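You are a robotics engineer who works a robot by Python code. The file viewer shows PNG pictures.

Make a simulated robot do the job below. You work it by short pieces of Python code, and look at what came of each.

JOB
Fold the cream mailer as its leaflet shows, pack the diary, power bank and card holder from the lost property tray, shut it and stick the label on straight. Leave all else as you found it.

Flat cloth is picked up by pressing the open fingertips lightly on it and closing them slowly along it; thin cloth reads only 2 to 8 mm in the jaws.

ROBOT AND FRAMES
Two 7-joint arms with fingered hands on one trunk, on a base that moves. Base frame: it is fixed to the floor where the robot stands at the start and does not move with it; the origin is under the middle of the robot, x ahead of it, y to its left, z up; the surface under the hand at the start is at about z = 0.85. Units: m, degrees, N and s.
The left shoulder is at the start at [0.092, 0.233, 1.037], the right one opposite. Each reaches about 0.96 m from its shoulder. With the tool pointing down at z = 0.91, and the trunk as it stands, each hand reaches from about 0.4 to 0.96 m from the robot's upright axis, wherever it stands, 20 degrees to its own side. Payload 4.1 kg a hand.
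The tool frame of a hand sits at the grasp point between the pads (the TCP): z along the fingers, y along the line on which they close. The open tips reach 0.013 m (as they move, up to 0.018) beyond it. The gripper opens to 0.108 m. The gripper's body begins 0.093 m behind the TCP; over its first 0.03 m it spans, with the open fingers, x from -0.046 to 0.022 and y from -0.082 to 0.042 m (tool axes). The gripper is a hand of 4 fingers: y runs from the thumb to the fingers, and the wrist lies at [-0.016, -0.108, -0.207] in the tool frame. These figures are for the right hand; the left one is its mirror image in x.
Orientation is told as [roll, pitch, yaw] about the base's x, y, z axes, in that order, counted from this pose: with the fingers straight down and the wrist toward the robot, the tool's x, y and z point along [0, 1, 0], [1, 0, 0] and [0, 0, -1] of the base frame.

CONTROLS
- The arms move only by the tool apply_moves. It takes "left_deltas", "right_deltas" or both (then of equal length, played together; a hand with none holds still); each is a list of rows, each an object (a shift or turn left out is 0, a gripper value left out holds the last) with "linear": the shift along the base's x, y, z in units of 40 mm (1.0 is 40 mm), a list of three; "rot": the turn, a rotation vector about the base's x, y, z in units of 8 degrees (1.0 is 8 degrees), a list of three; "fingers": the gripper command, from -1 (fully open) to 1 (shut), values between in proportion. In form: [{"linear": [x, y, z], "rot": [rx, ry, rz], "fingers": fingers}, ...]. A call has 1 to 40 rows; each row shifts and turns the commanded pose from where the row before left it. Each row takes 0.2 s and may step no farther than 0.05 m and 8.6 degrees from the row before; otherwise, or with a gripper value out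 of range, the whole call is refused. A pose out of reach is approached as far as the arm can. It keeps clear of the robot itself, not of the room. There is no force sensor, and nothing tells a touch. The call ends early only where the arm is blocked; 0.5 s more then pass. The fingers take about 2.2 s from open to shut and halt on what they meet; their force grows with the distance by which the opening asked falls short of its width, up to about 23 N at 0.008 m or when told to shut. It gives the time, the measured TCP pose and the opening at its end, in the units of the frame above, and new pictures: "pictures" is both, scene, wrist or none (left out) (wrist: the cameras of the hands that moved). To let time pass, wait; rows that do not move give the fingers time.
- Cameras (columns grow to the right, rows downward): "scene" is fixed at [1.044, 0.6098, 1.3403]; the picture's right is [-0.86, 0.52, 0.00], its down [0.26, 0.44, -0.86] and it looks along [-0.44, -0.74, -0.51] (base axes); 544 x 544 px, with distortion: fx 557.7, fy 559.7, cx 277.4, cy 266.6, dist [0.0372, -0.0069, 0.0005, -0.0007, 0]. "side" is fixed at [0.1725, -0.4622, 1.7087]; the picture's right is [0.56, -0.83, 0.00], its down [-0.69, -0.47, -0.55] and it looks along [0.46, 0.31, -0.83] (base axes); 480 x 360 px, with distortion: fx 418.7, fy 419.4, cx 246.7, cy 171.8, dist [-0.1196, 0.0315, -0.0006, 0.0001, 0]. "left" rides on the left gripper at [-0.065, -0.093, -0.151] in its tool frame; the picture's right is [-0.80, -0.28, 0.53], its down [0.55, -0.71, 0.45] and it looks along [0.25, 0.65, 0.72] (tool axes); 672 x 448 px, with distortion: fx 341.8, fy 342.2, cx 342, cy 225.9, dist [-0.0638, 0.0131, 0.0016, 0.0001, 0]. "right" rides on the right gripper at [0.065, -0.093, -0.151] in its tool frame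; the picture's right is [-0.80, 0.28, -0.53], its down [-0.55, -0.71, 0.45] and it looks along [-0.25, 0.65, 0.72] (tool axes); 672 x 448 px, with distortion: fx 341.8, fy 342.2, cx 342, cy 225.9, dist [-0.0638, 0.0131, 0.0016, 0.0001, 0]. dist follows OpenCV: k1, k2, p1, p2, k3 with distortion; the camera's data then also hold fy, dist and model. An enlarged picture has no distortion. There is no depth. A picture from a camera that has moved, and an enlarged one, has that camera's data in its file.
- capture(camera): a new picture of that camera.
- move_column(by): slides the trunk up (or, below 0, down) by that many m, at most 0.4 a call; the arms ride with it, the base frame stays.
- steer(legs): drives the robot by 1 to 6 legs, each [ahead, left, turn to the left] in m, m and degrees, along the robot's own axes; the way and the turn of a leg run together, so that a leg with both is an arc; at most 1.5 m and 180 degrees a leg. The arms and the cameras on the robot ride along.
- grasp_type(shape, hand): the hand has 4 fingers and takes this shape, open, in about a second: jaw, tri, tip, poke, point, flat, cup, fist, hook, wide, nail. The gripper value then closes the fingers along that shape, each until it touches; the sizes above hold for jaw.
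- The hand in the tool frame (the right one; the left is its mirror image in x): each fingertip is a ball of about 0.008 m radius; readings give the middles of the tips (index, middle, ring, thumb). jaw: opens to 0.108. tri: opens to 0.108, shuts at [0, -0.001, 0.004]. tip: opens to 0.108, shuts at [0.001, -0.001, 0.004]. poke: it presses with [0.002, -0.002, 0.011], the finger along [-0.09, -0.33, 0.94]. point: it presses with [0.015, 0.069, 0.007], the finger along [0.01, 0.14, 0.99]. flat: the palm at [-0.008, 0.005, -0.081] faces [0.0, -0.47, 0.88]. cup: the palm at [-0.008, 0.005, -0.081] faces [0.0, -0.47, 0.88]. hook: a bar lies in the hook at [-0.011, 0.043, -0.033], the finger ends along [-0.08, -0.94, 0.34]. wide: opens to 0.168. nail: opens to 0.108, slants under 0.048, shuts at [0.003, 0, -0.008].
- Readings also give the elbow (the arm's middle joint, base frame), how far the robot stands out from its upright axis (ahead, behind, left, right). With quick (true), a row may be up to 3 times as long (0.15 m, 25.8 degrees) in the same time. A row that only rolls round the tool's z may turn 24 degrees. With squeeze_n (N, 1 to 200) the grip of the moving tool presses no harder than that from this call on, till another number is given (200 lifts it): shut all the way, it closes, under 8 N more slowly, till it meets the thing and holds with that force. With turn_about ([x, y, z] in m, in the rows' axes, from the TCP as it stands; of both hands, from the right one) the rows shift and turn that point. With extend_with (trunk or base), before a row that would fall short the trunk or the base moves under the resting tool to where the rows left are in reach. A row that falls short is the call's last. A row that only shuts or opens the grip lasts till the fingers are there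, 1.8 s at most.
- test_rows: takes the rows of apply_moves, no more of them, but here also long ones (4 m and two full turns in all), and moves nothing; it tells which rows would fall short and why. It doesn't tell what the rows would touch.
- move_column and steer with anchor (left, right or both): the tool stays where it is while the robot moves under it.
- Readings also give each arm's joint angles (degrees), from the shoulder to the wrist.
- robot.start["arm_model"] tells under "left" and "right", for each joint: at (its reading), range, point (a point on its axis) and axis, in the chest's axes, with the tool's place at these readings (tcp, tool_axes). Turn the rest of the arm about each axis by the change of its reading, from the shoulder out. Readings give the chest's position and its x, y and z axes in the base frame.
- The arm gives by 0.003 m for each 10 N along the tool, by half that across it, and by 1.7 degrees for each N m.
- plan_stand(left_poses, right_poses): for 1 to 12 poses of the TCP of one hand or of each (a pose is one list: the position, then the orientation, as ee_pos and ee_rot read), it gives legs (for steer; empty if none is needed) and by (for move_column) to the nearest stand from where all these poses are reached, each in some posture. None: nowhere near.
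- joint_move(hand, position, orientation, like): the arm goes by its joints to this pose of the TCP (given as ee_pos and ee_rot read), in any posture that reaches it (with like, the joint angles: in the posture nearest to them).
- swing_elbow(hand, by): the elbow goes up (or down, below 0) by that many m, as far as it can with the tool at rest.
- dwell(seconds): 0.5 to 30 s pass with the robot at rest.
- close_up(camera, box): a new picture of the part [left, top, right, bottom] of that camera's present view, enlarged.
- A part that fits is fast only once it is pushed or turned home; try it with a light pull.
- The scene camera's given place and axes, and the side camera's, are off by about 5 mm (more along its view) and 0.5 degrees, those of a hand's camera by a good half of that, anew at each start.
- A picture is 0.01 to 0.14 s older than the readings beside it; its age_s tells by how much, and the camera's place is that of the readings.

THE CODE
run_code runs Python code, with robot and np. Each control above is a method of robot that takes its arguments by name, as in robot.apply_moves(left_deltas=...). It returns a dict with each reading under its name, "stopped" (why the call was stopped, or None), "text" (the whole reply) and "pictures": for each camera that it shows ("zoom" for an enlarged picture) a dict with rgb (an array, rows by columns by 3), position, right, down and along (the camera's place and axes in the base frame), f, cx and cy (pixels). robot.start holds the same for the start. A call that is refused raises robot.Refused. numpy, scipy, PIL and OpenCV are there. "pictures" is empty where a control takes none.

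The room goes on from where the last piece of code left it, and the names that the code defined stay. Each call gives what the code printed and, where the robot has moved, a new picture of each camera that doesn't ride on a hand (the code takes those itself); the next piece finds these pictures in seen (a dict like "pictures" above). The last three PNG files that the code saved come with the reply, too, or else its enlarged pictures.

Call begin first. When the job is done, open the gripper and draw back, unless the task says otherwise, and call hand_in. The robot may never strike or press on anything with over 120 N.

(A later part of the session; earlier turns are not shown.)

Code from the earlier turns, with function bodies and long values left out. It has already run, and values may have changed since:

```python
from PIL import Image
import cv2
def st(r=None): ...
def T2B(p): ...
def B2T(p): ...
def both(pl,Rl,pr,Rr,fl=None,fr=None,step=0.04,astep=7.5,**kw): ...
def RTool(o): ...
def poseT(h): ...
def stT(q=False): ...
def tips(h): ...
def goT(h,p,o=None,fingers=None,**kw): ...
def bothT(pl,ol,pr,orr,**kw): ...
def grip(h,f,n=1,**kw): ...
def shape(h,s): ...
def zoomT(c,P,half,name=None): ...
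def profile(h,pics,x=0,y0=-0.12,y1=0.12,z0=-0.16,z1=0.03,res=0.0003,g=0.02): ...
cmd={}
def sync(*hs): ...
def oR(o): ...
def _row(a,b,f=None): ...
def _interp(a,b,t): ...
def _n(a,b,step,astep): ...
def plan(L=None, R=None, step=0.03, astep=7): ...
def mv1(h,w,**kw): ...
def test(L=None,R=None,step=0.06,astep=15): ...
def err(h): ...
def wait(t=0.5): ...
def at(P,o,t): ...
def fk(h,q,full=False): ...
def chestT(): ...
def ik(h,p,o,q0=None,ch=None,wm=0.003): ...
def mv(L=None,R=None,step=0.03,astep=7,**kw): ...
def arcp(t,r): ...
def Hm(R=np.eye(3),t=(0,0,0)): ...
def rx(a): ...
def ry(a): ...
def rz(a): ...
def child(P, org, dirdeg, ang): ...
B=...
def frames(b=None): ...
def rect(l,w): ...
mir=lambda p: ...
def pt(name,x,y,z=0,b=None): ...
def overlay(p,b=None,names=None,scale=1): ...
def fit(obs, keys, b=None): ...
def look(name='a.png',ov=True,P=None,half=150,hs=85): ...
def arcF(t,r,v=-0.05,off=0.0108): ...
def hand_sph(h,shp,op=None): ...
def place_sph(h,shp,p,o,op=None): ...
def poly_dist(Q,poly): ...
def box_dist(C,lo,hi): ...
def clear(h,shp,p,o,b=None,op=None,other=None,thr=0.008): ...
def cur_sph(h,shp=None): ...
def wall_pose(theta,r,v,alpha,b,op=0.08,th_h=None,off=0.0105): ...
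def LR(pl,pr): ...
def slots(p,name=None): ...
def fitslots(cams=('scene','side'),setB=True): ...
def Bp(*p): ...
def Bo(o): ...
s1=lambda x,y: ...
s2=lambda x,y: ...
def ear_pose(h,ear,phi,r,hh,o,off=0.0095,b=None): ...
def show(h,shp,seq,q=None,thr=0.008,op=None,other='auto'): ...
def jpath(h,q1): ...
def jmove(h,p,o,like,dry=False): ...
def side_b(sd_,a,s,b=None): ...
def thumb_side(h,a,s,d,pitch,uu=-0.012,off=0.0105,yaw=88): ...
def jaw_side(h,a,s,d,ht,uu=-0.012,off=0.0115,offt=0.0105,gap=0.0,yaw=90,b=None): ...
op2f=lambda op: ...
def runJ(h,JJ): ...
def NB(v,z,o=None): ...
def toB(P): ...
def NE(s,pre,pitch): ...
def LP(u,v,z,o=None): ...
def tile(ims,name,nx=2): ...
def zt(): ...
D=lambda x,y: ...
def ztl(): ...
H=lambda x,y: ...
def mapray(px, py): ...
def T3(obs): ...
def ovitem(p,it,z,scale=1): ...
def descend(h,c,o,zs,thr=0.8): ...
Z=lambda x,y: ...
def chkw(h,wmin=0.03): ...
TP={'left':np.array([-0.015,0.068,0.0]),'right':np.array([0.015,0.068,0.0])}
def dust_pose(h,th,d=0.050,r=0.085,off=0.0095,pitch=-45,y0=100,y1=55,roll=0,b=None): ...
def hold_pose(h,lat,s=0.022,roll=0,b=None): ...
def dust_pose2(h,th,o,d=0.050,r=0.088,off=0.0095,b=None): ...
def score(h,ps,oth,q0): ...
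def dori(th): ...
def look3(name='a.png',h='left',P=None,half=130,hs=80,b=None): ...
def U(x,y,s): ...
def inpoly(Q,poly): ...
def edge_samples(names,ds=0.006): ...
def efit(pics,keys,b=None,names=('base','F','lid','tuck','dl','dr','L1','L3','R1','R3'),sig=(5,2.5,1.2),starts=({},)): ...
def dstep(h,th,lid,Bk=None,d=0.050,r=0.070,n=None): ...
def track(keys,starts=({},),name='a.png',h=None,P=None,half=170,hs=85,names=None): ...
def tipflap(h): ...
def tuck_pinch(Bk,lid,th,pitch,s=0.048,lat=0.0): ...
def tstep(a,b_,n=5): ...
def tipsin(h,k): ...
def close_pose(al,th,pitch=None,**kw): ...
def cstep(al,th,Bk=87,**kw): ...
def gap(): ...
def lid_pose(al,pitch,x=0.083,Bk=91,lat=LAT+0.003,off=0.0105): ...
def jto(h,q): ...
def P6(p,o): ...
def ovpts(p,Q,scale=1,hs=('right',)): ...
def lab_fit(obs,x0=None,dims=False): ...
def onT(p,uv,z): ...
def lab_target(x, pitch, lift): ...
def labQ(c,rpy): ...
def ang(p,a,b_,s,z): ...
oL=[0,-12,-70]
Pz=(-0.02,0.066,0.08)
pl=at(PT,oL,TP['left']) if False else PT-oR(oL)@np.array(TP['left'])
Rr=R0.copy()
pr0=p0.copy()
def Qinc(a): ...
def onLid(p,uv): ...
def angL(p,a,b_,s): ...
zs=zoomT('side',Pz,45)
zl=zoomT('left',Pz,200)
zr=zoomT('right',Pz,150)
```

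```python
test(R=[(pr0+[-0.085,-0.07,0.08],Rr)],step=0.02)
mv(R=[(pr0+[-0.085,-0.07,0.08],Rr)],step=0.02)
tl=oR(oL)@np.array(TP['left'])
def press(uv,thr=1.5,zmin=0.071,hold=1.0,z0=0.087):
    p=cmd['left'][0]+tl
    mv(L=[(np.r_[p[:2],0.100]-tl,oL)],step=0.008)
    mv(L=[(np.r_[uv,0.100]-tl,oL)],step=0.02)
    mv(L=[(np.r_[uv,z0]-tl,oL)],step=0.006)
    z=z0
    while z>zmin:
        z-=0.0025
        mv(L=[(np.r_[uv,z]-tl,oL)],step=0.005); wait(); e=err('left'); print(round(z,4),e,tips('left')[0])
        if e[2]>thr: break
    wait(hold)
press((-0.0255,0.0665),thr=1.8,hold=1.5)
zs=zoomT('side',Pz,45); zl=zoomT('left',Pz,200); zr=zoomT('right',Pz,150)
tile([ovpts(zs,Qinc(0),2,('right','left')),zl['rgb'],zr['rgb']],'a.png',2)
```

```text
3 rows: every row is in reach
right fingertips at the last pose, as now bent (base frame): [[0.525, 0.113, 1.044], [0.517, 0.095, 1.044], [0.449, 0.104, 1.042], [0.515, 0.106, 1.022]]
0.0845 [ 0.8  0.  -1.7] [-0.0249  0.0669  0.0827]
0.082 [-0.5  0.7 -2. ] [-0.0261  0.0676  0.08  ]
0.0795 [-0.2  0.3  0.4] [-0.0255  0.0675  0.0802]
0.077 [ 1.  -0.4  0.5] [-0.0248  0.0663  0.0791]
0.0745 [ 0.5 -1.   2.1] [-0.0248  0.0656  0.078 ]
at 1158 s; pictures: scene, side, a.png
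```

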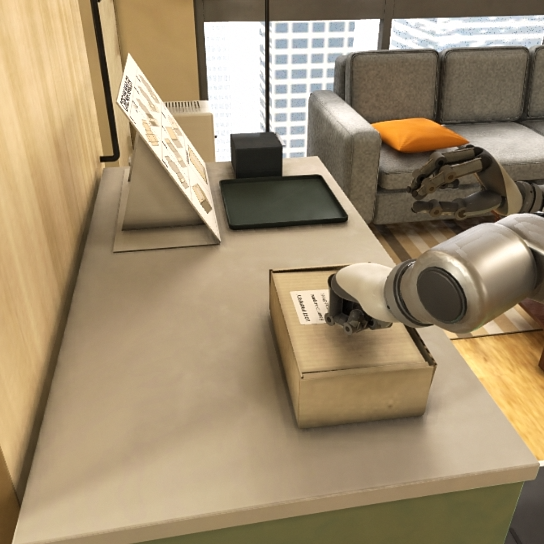

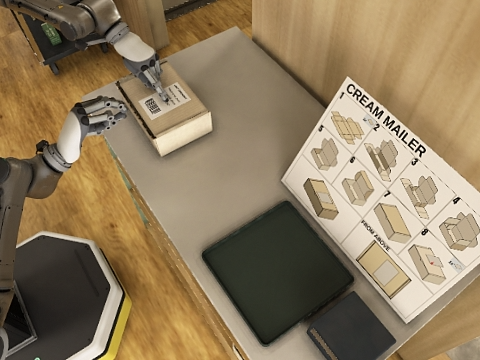

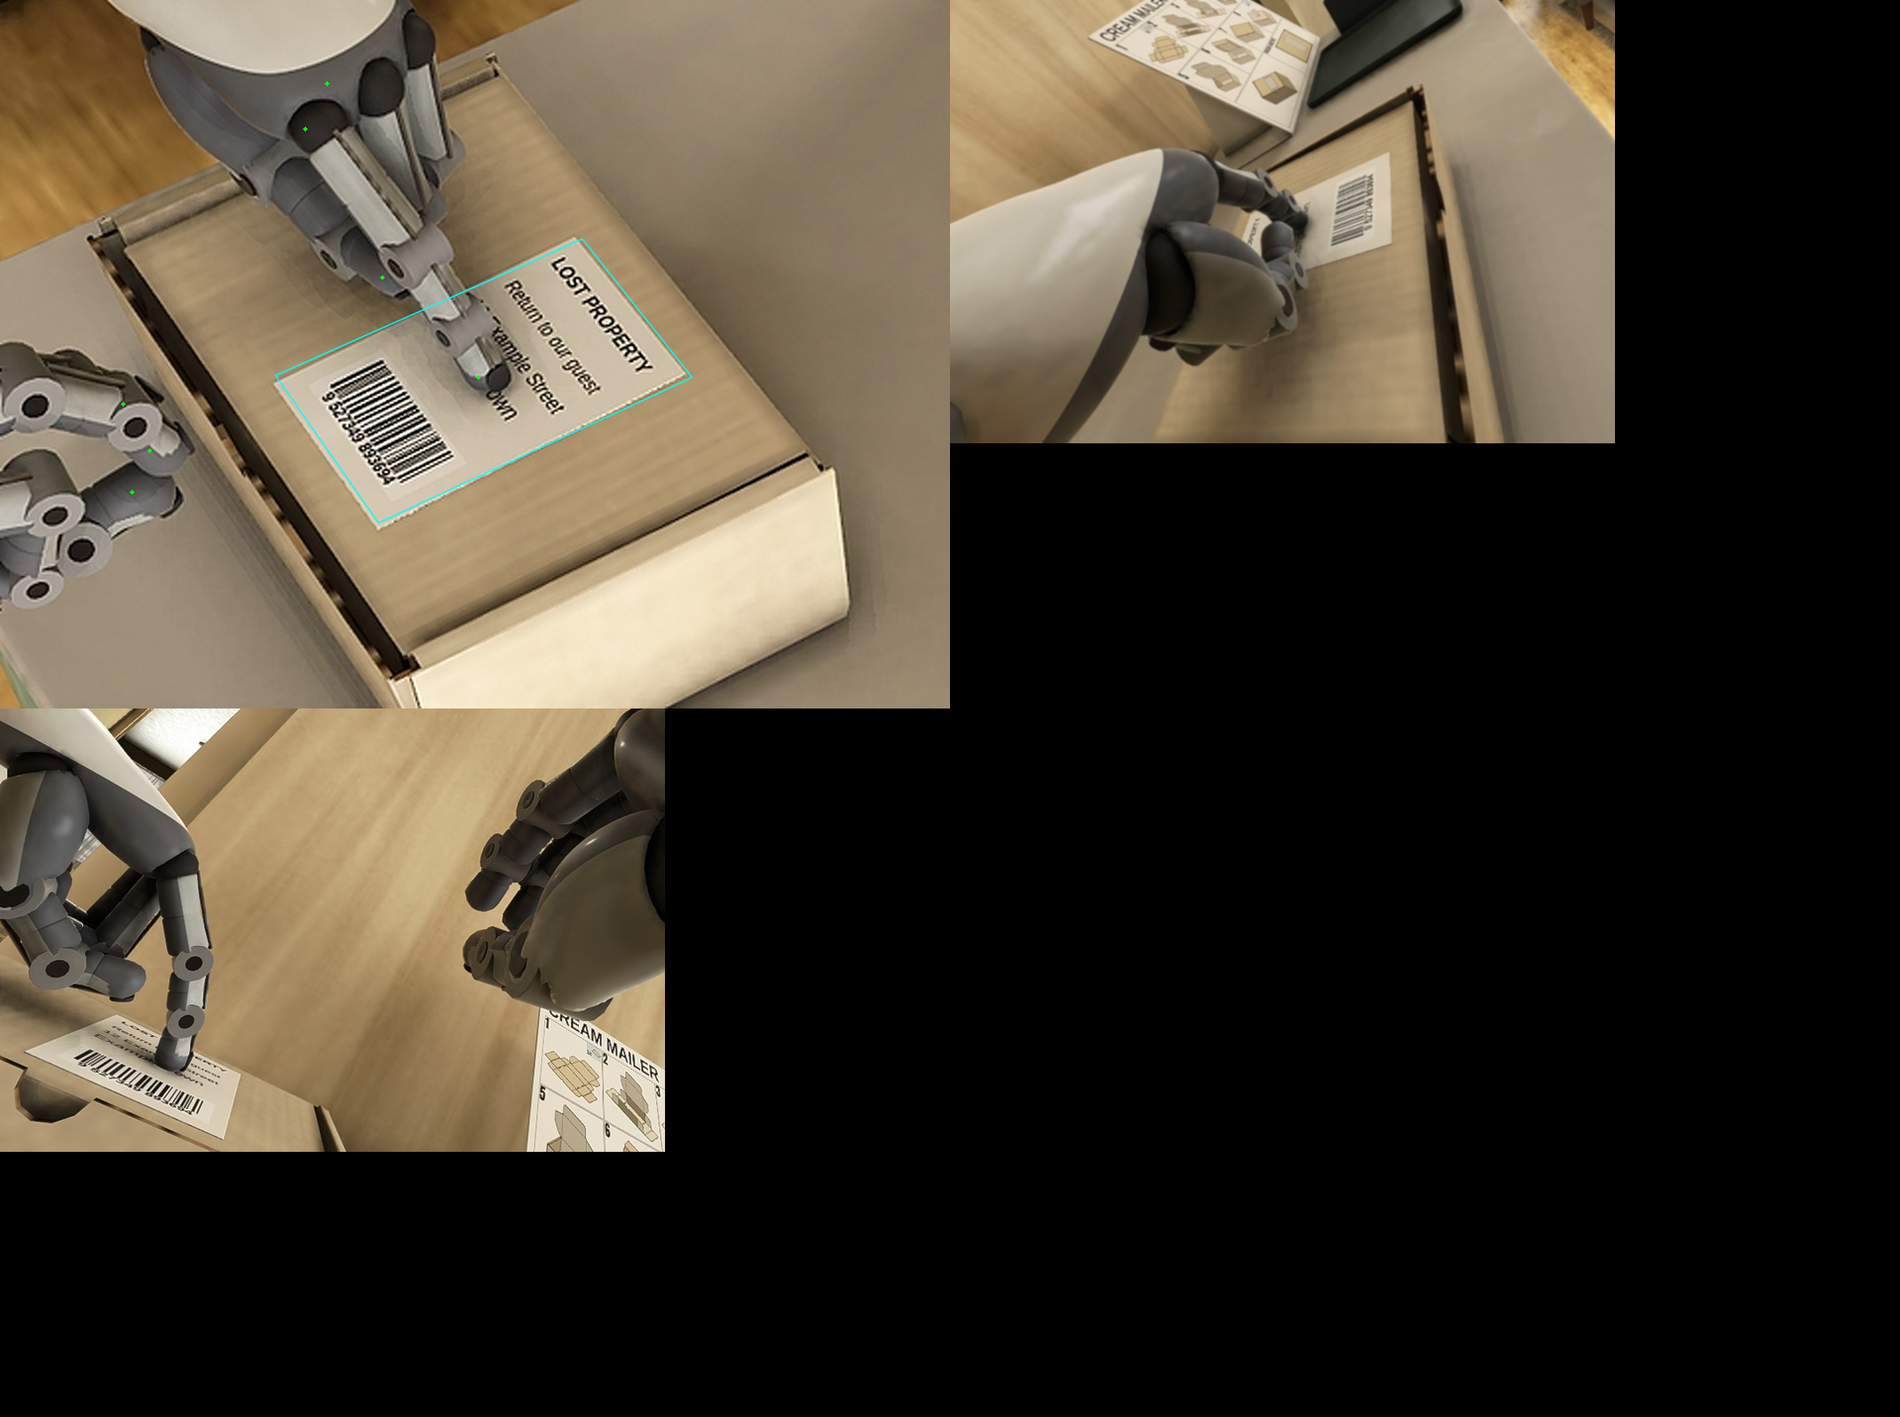

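```python
for uv in ((0.018,0.091),(0.017,0.044),(-0.069,0.045),(-0.068,0.092)):
    print(uv); press(uv,thr=1.2,hold=1.0,zmin=0.070,z0=0.085)
zs=zoomT('side',Pz,45); zl=zoomT('left',Pz,200); zr=zoomT('right',Pz,150)
tile([ovpts(zs,Qinc(0),2,('right','left')),zl['rgb'],zr['rgb']],'a.png',2)
```

```text
(0.018, 0.091)
0.0825 [1.7 0.9 0.1] [0.0192 0.0924 0.0826]
0.08 [ 1.4  0.7 -0.6] [0.0195 0.0911 0.0803]
0.0775 [0.2 0.3 0.9] [0.0179 0.0915 0.0794]
0.075 [0.6 0.3 2.6] [0.0192 0.0921 0.0802]
(0.017, 0.044)
0.0825 [-0.8  0.5  0.2] [0.0154 0.0455 0.0826]
0.08 [-0.3  1.5  0.3] [0.0174 0.0462 0.0818]
0.0775 [0.1 1.6 1.6] [0.0173 0.0453 0.0805]
(-0.069, 0.045)
0.0825 [ 0.   2.  -1.4] [-0.0692  0.0476  0.0807]
0.08 [ 0.3  2.1 -1.2] [-0.0689  0.0477  0.0784]
0.0775 [-0.7  2.7 -0.6] [-0.0696  0.0472  0.0774]
0.075 [0.4 1.6 1.6] [-0.0685  0.0461  0.0774]
(-0.068, 0.092)
0.0825 [ 0.   1.3 -1.3] [-0.0676  0.0941  0.0813]
0.08 [ 1.2  1.3 -0.3] [-0.0663  0.0941  0.0798]
0.0775 [1.3 1.4 0.2] [-0.0666  0.0936  0.0778]
0.075 [-0.   0.6  0.8] [-0.068   0.0929  0.0761]
0.0725 [0.2 1.2 2.2] [-0.0678  0.0936  0.0777]
at 1192 s; pictures: scene, side, a.png
```

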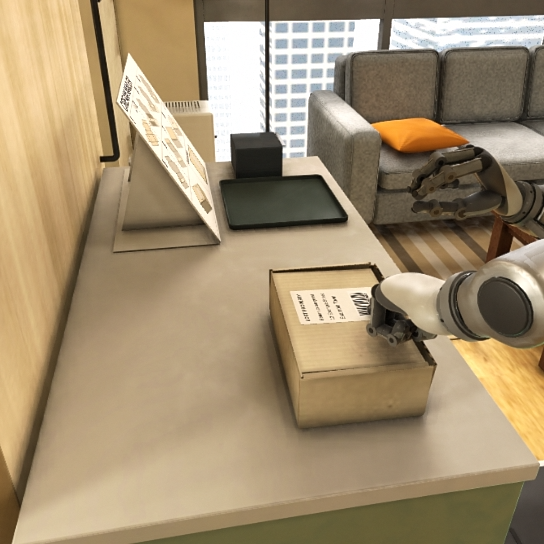

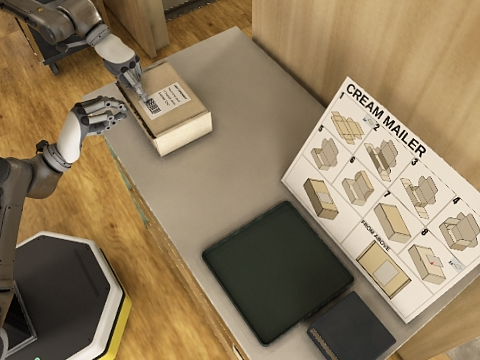

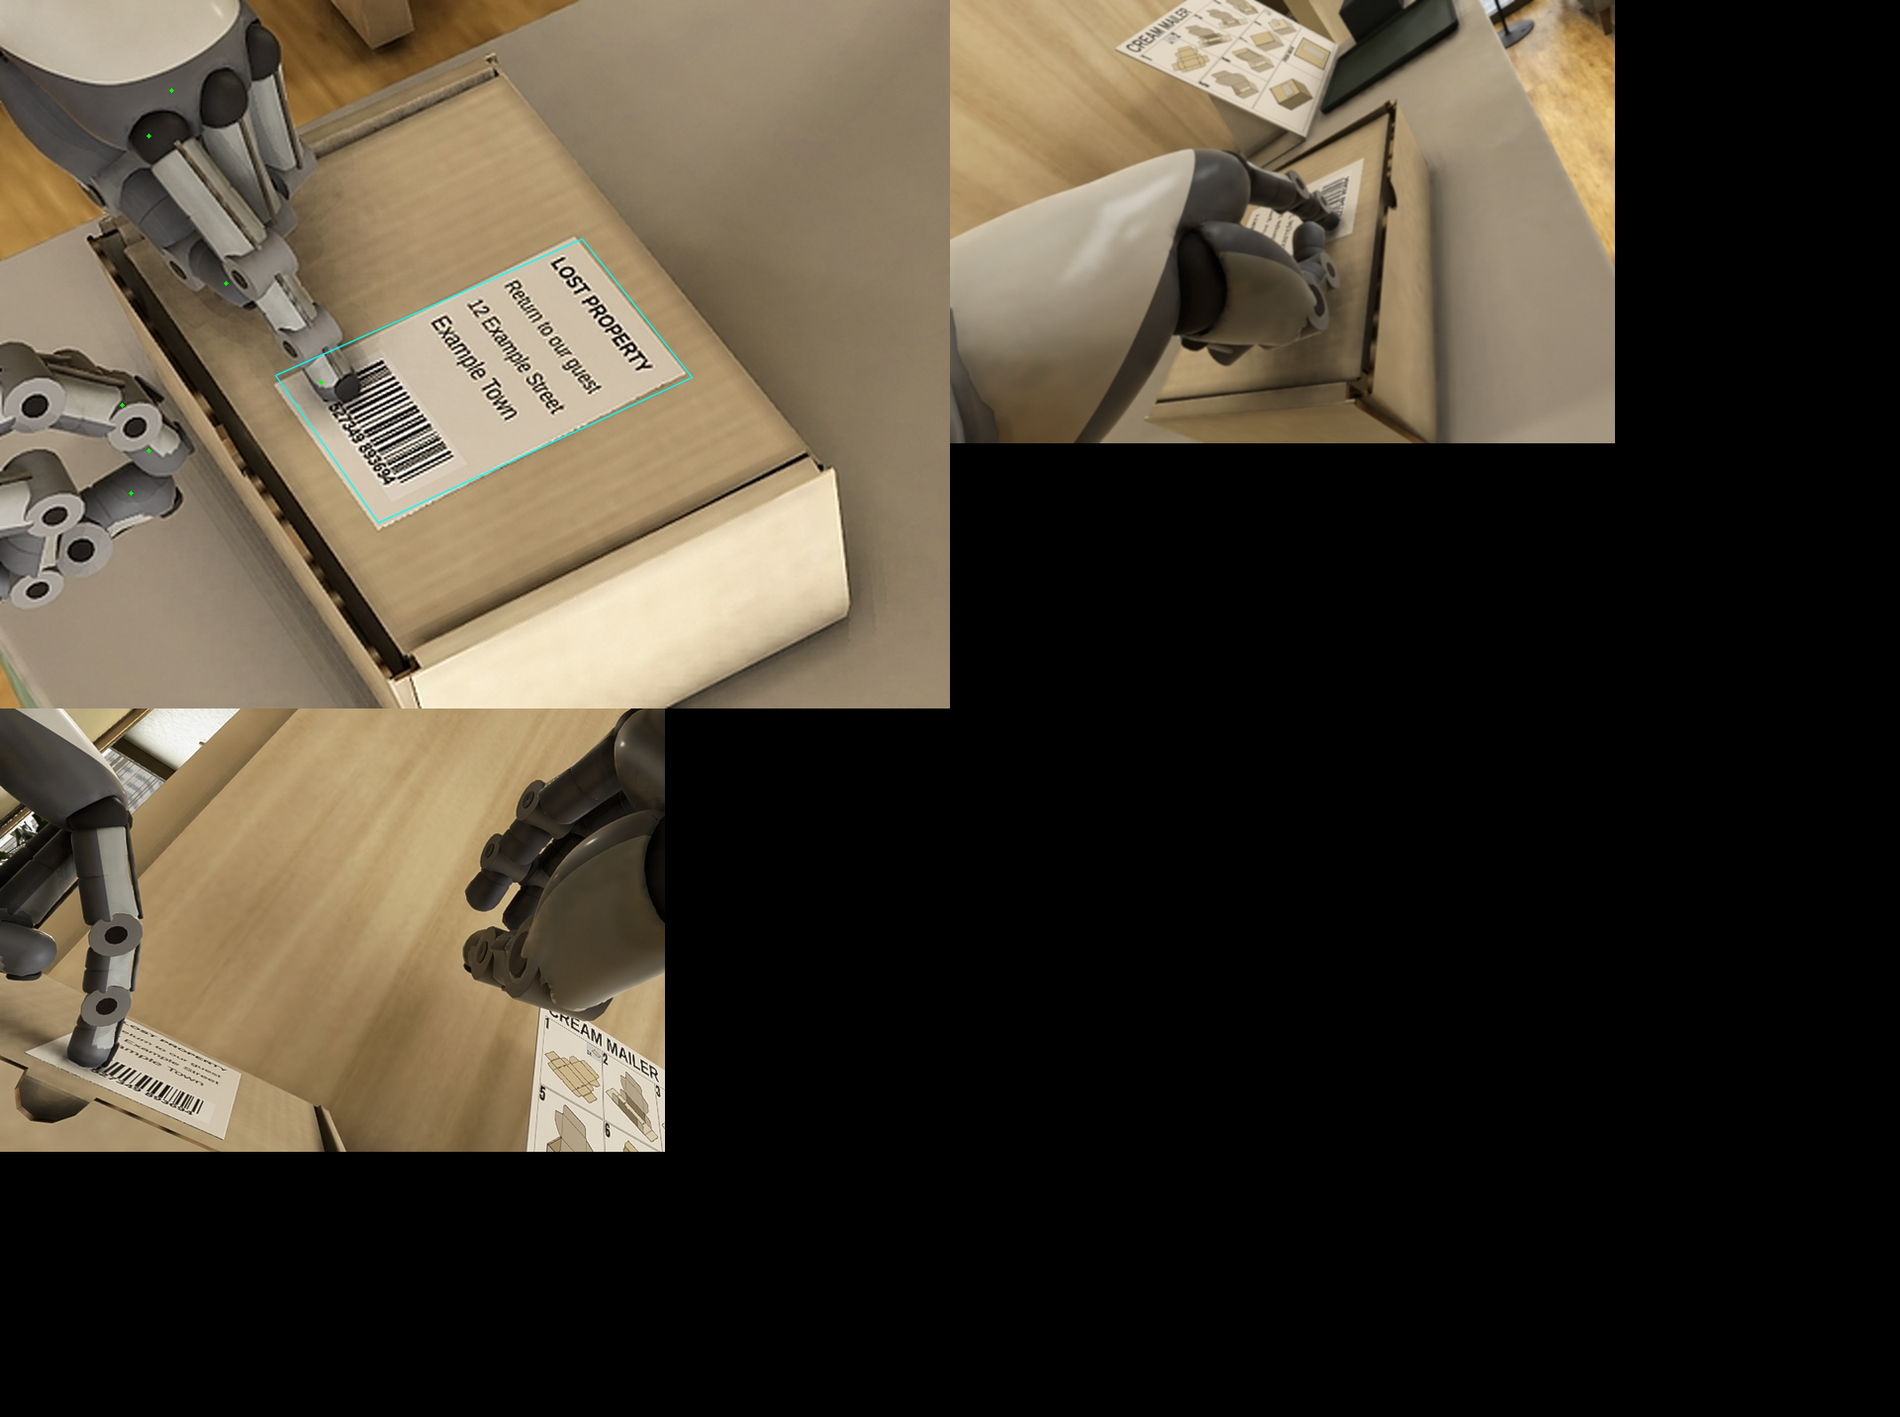

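```python
p=cmd['left'][0]
mv(L=[(p+[0,0,0.04],oL)],step=0.01)
mv(L=[((-0.07,0.33,0.16),[0,-5,-60])],step=0.03); wait()
Pb=(-0.025,0.087,0.05)
zs=zoomT('side',Pb,55); zc=zoomT('scene',Pb,105); zl=zoomT('left',Pb,150); zr=zoomT('right',Pb,220)
tile([cv2.resize(zs['rgb'],None,fx=2,fy=2,interpolation=cv2.INTER_CUBIC),cv2.resize(zc['rgb'],None,fx=1.6,fy=1.6,interpolation=cv2.INTER_CUBIC),zl['rgb'],zr['rgb']],'b.png',2)
print(B)
```

```text
{'u': -0.021578675709732195, 'v': 0.08661167013088257, 'yaw': -1.3578743065466619, 'z': 0.002, 'F': 83.22284109194098, 'Bk': 93.45288729681536, 'lid': 87.44657670079275, 'tuck': 88, 'dl': 87.5, 'dr': 88.90128782153779, 'efl': 94, 'efr': 89, 'ebl': 91, 'ebr': 90, 'L1': 90, 'L2': 90.0, 'L3': 90.0, 'R1': 90, 'R2': 90.0, 'R3': 90.0}
at 1196 s; pictures: scene, side, b.png
```

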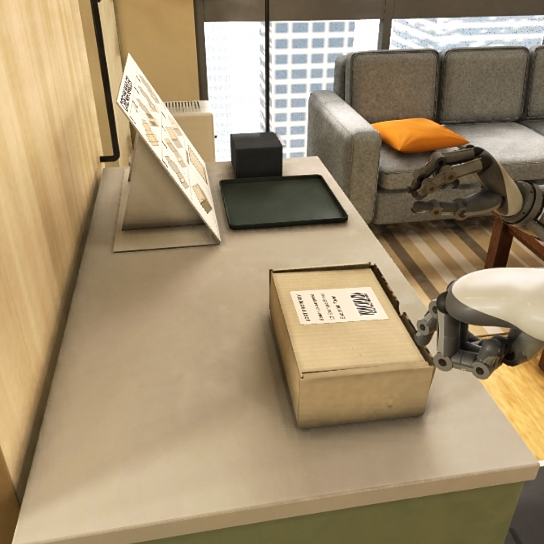

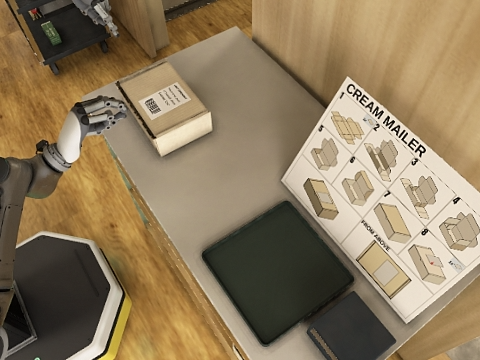

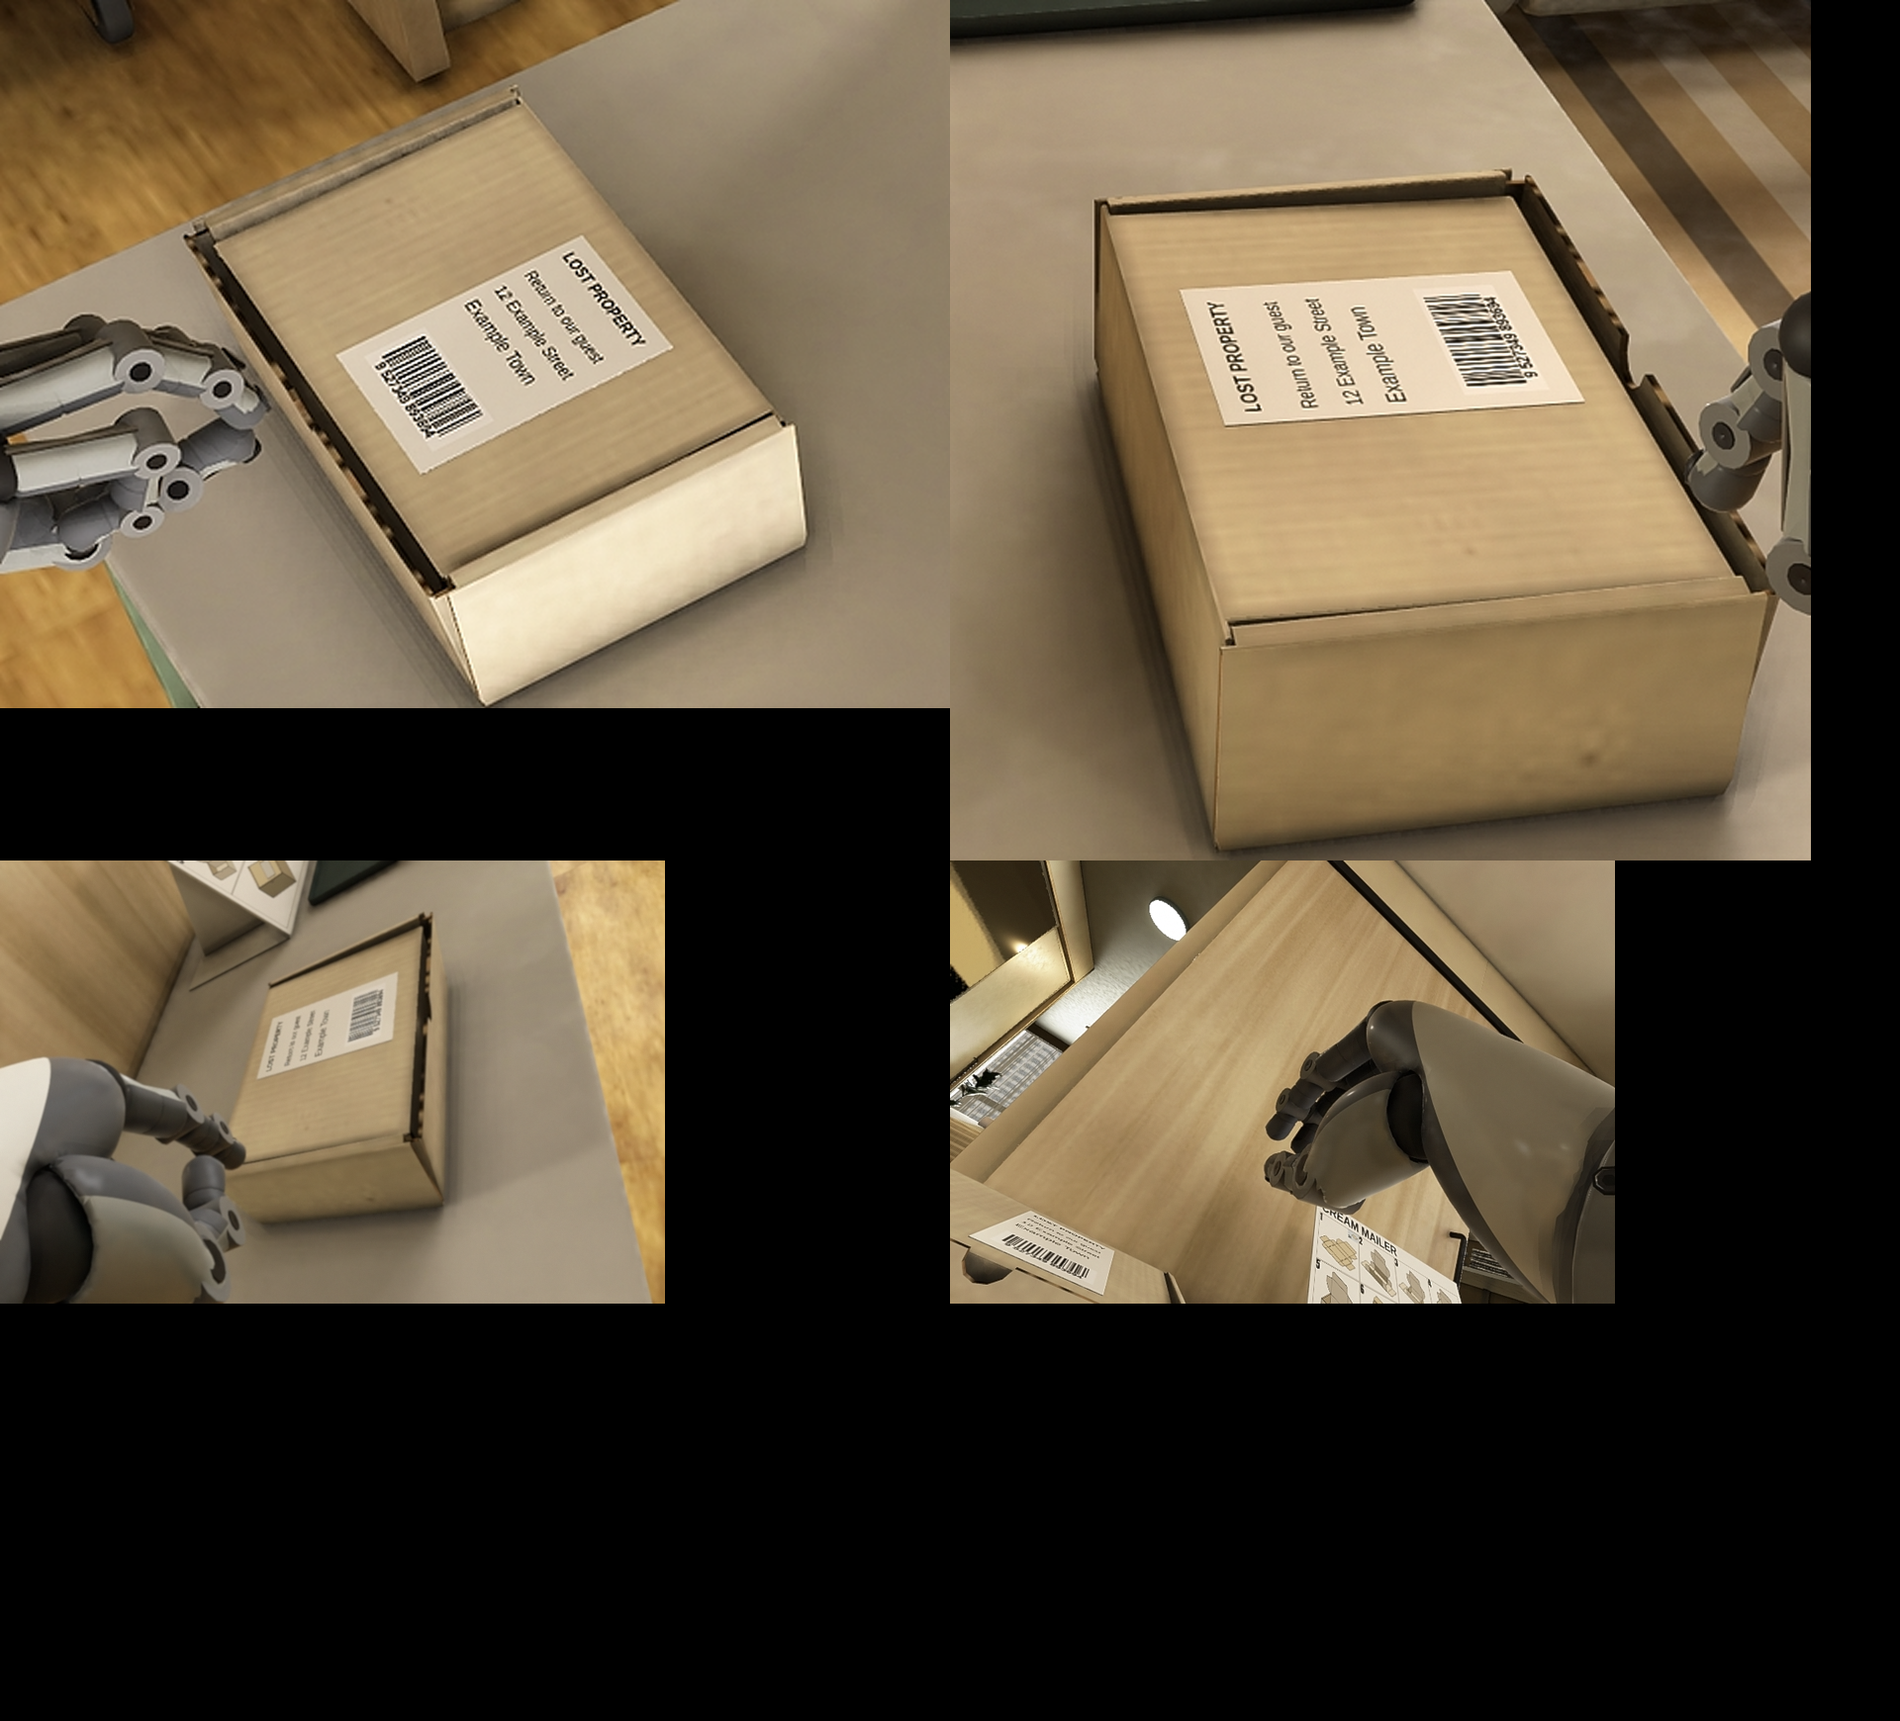

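```python
mv(L=[((-0.06,0.40,0.18),[0,0,-60])],step=0.03); wait()
track(['u','v','yaw','F','Bk','lid'],P=Pb,half=110,hs=58)
print(B)
```

```text
-386.7 {'u': -0.0232, 'v': 0.0864, 'yaw': -1.3, 'F': 84.5, 'Bk': 97.4, 'lid': 87.3}
{'u': -0.02324693101350562, 'v': 0.08641886833583368, 'yaw': -1.3393361877248013, 'z': 0.002, 'F': 84.54408841432476, 'Bk': 97.43960878942772, 'lid': 87.26279304135485, 'tuck': 88, 'dl': 87.5, 'dr': 88.90128782153779, 'efl': 94, 'efr': 89, 'ebl': 91, 'ebr': 90, 'L1': 90, 'L2': 90.0, 'L3': 90.0, 'R1': 90, 'R2': 90.0, 'R3': 90.0}
at 1198 s; pictures: scene, side, a.png
```

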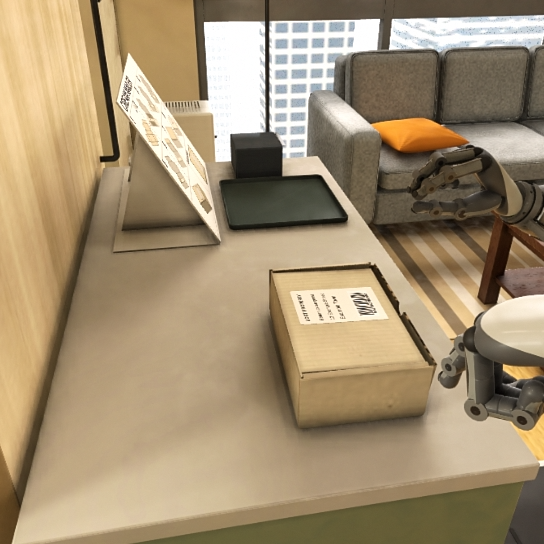

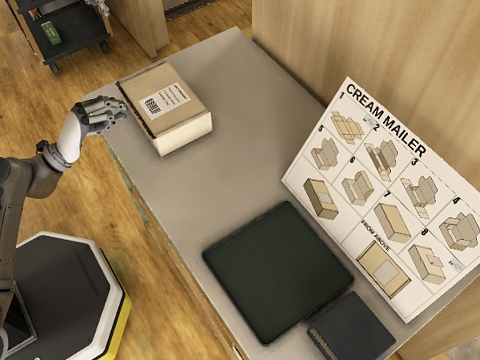

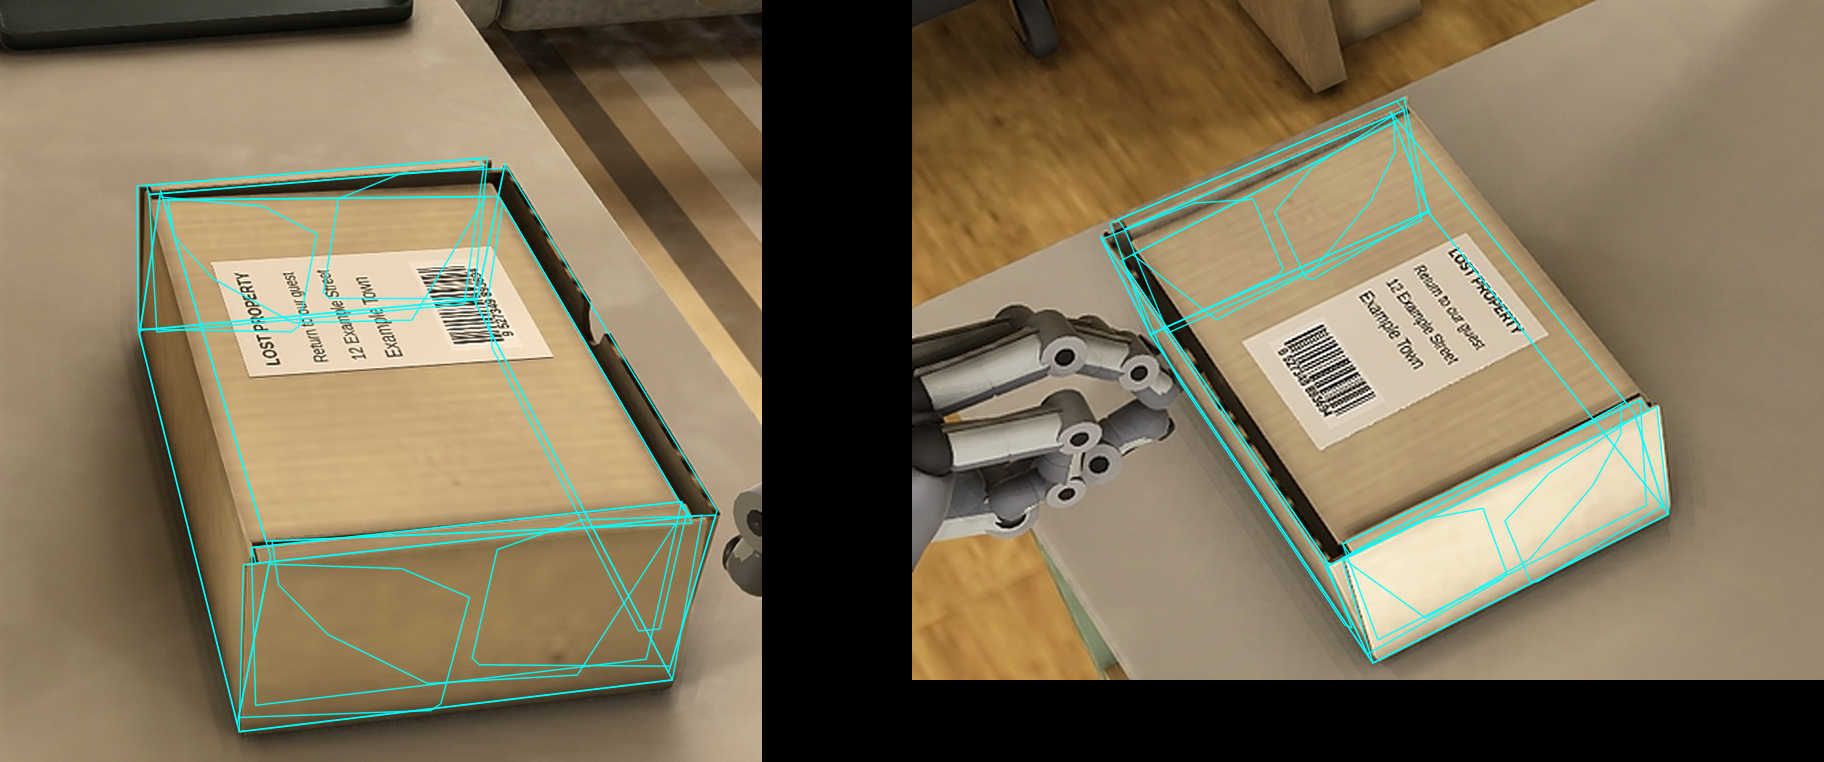

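```python
B.update(Bk=91,lid=91)
track(['F','lid'],P=Pb,half=110,hs=58)
oLb=[0,0,-70]; tlb=oR(oLb)@np.array(TP['left'])
PLb=np.array([0.064,0.056,0.064])
test(L=[(np.array([0.068,0.10,0.14])-tlb,oLb),(PLb+[0.004,0,0.05]-tlb,oLb),(PLb-tlb,oLb)],step=0.03)
oRb=[0,-60,0]
tr=oR(oRb)@np.array([0,0.008,0.004])
PRb=np.array([-0.125,0.056,0.063])
test(R=[(PRb+[-0.015,0,0.05]-tr,oRb),(PRb-tr,oRb),(PRb+[0.02,0,0]-tr,oRb)],step=0.02,astep=5)
stT(1)
```

```text
-401.7 {'F': 84.6, 'lid': 89.2}
13 rows: every row is in reach
left fingertips at the last pose, as now bent (base frame): [[0.742, 0.086, 0.914], [0.769, 0.161, 0.975], [0.785, 0.163, 0.982], [0.746, 0.119, 0.943]]
9 rows: every row is in reach
right fingertips at the last pose, as now bent (base frame): [[0.589, 0.155, 0.916], [0.582, 0.136, 0.916], [0.515, 0.143, 0.932], [0.574, 0.15, 0.896]]
left [-0.0585  0.4022  0.1797] [ -0.1  -0.3 -60.2] w 0.1037 point ('q', [49.2, 76.8, -53.7, 114.8, 93.3, -48.5, -15.8], 'el', array([-0.39,  0.69,  0.43]))
right [-0.155  -0.0036  0.1842] [ -6.1 -75.6   4.6] w 0.0086 tri ('q', [-8.1, 23.2, -42.9, 135.2, 92.1, 45.4, -101.6], 'el', array([-0.62, -0.26,  0.09]))
at 1198 s; pictures: scene, side, a.png
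```

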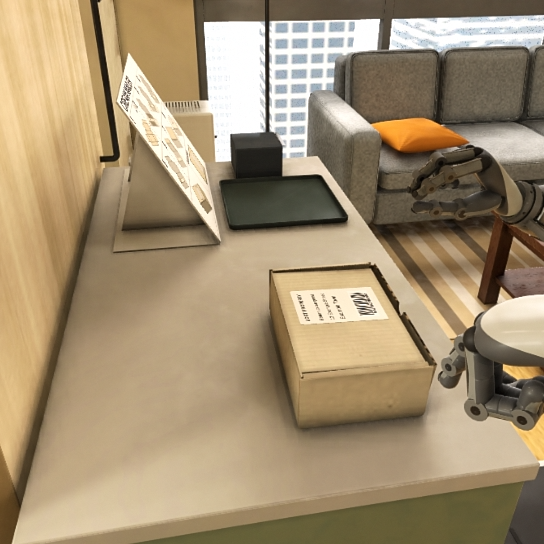

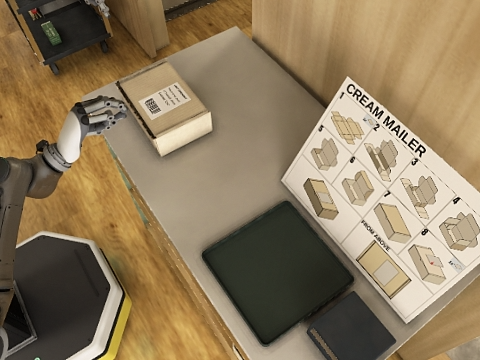

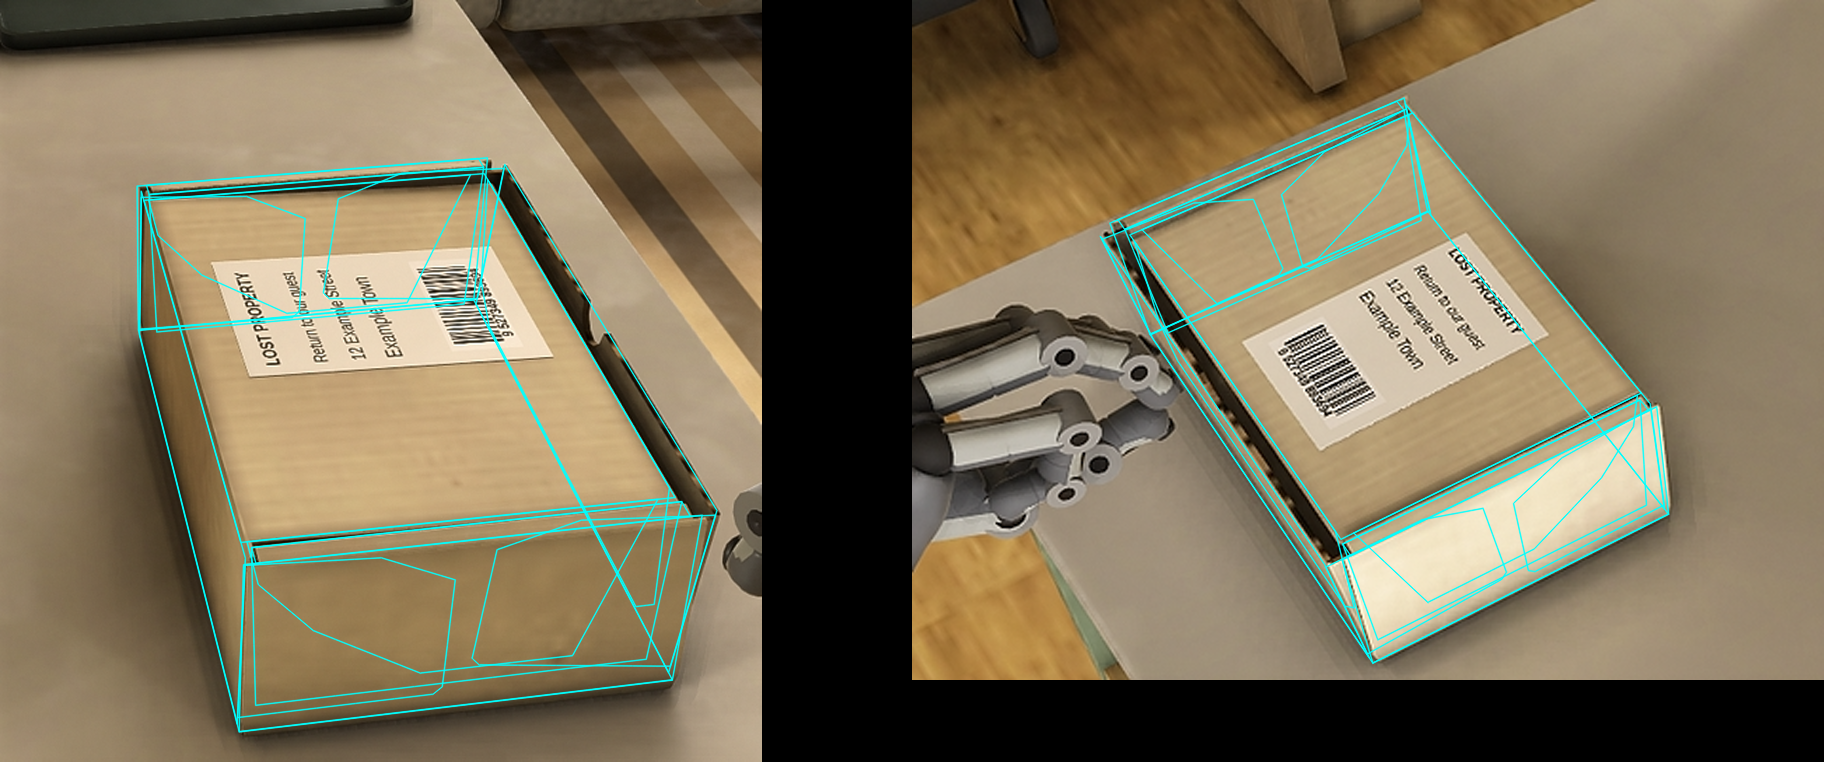

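```python
mv(L=[(np.array([0.068,0.10,0.14])-tlb,oLb),(PLb+[0.004,0,0.05]-tlb,oLb)],step=0.03)
mv(L=[(PLb+[0.003,0,0]-tlb,oLb)],step=0.01)
grip('right',1,2,squeeze_n=15)
PRb=np.array([-0.130,0.056,0.063])
mv(R=[(PRb+[-0.010,0,0.05]-tr,oRb)],step=0.02,astep=5)
mv(R=[(PRb-tr,oRb)],step=0.01,astep=5); wait()
stT(1); print(tips('left'),tips('right'),err('left'),err('right'))
zs=zoomT('side',Pb,60); zc=zoomT('scene',Pb,125); zl=zoomT('left',Pb,220); zr=zoomT('right',Pb,220)
tile([ovpts(zs,None,2,('left','right')),ovpts(zc,None,1.6,('left','right')),zl['rgb'],zr['rgb']],'b.png',2)
```

```text
left [0.0584 0.1261 0.0628] [  0.3  -0.4 -69.8] w 0.1037 point ('q', [62.2, 32.0, -66.4, 79.1, 79.8, -48.2, -17.2], 'el', array([-0.22,  0.46,  0.33]))
right [-0.1363  0.057   0.0592] [ -0.7 -60.    0.7] w 0.0 tri ('q', [-5.3, 15.8, -45.9, 120.4, 101.9, 47.1, -104.5], 'el', array([-0.61, -0.21,  0.08]))
[[0.0675 0.0576 0.063 ]
 [0.065  0.137  0.1242]
 [0.0798 0.1461 0.1302]
 [0.0592 0.0904 0.0915]] [[-0.1289  0.0668  0.0629]
 [-0.1366  0.0458  0.0576]
 [-0.1998  0.0296  0.0915]
 [-0.1368  0.0589  0.0583]] [ 0.6  1.1 -1.2] [1.1 1.  1.1]
at 1207 s; pictures: scene, side, b.png
```

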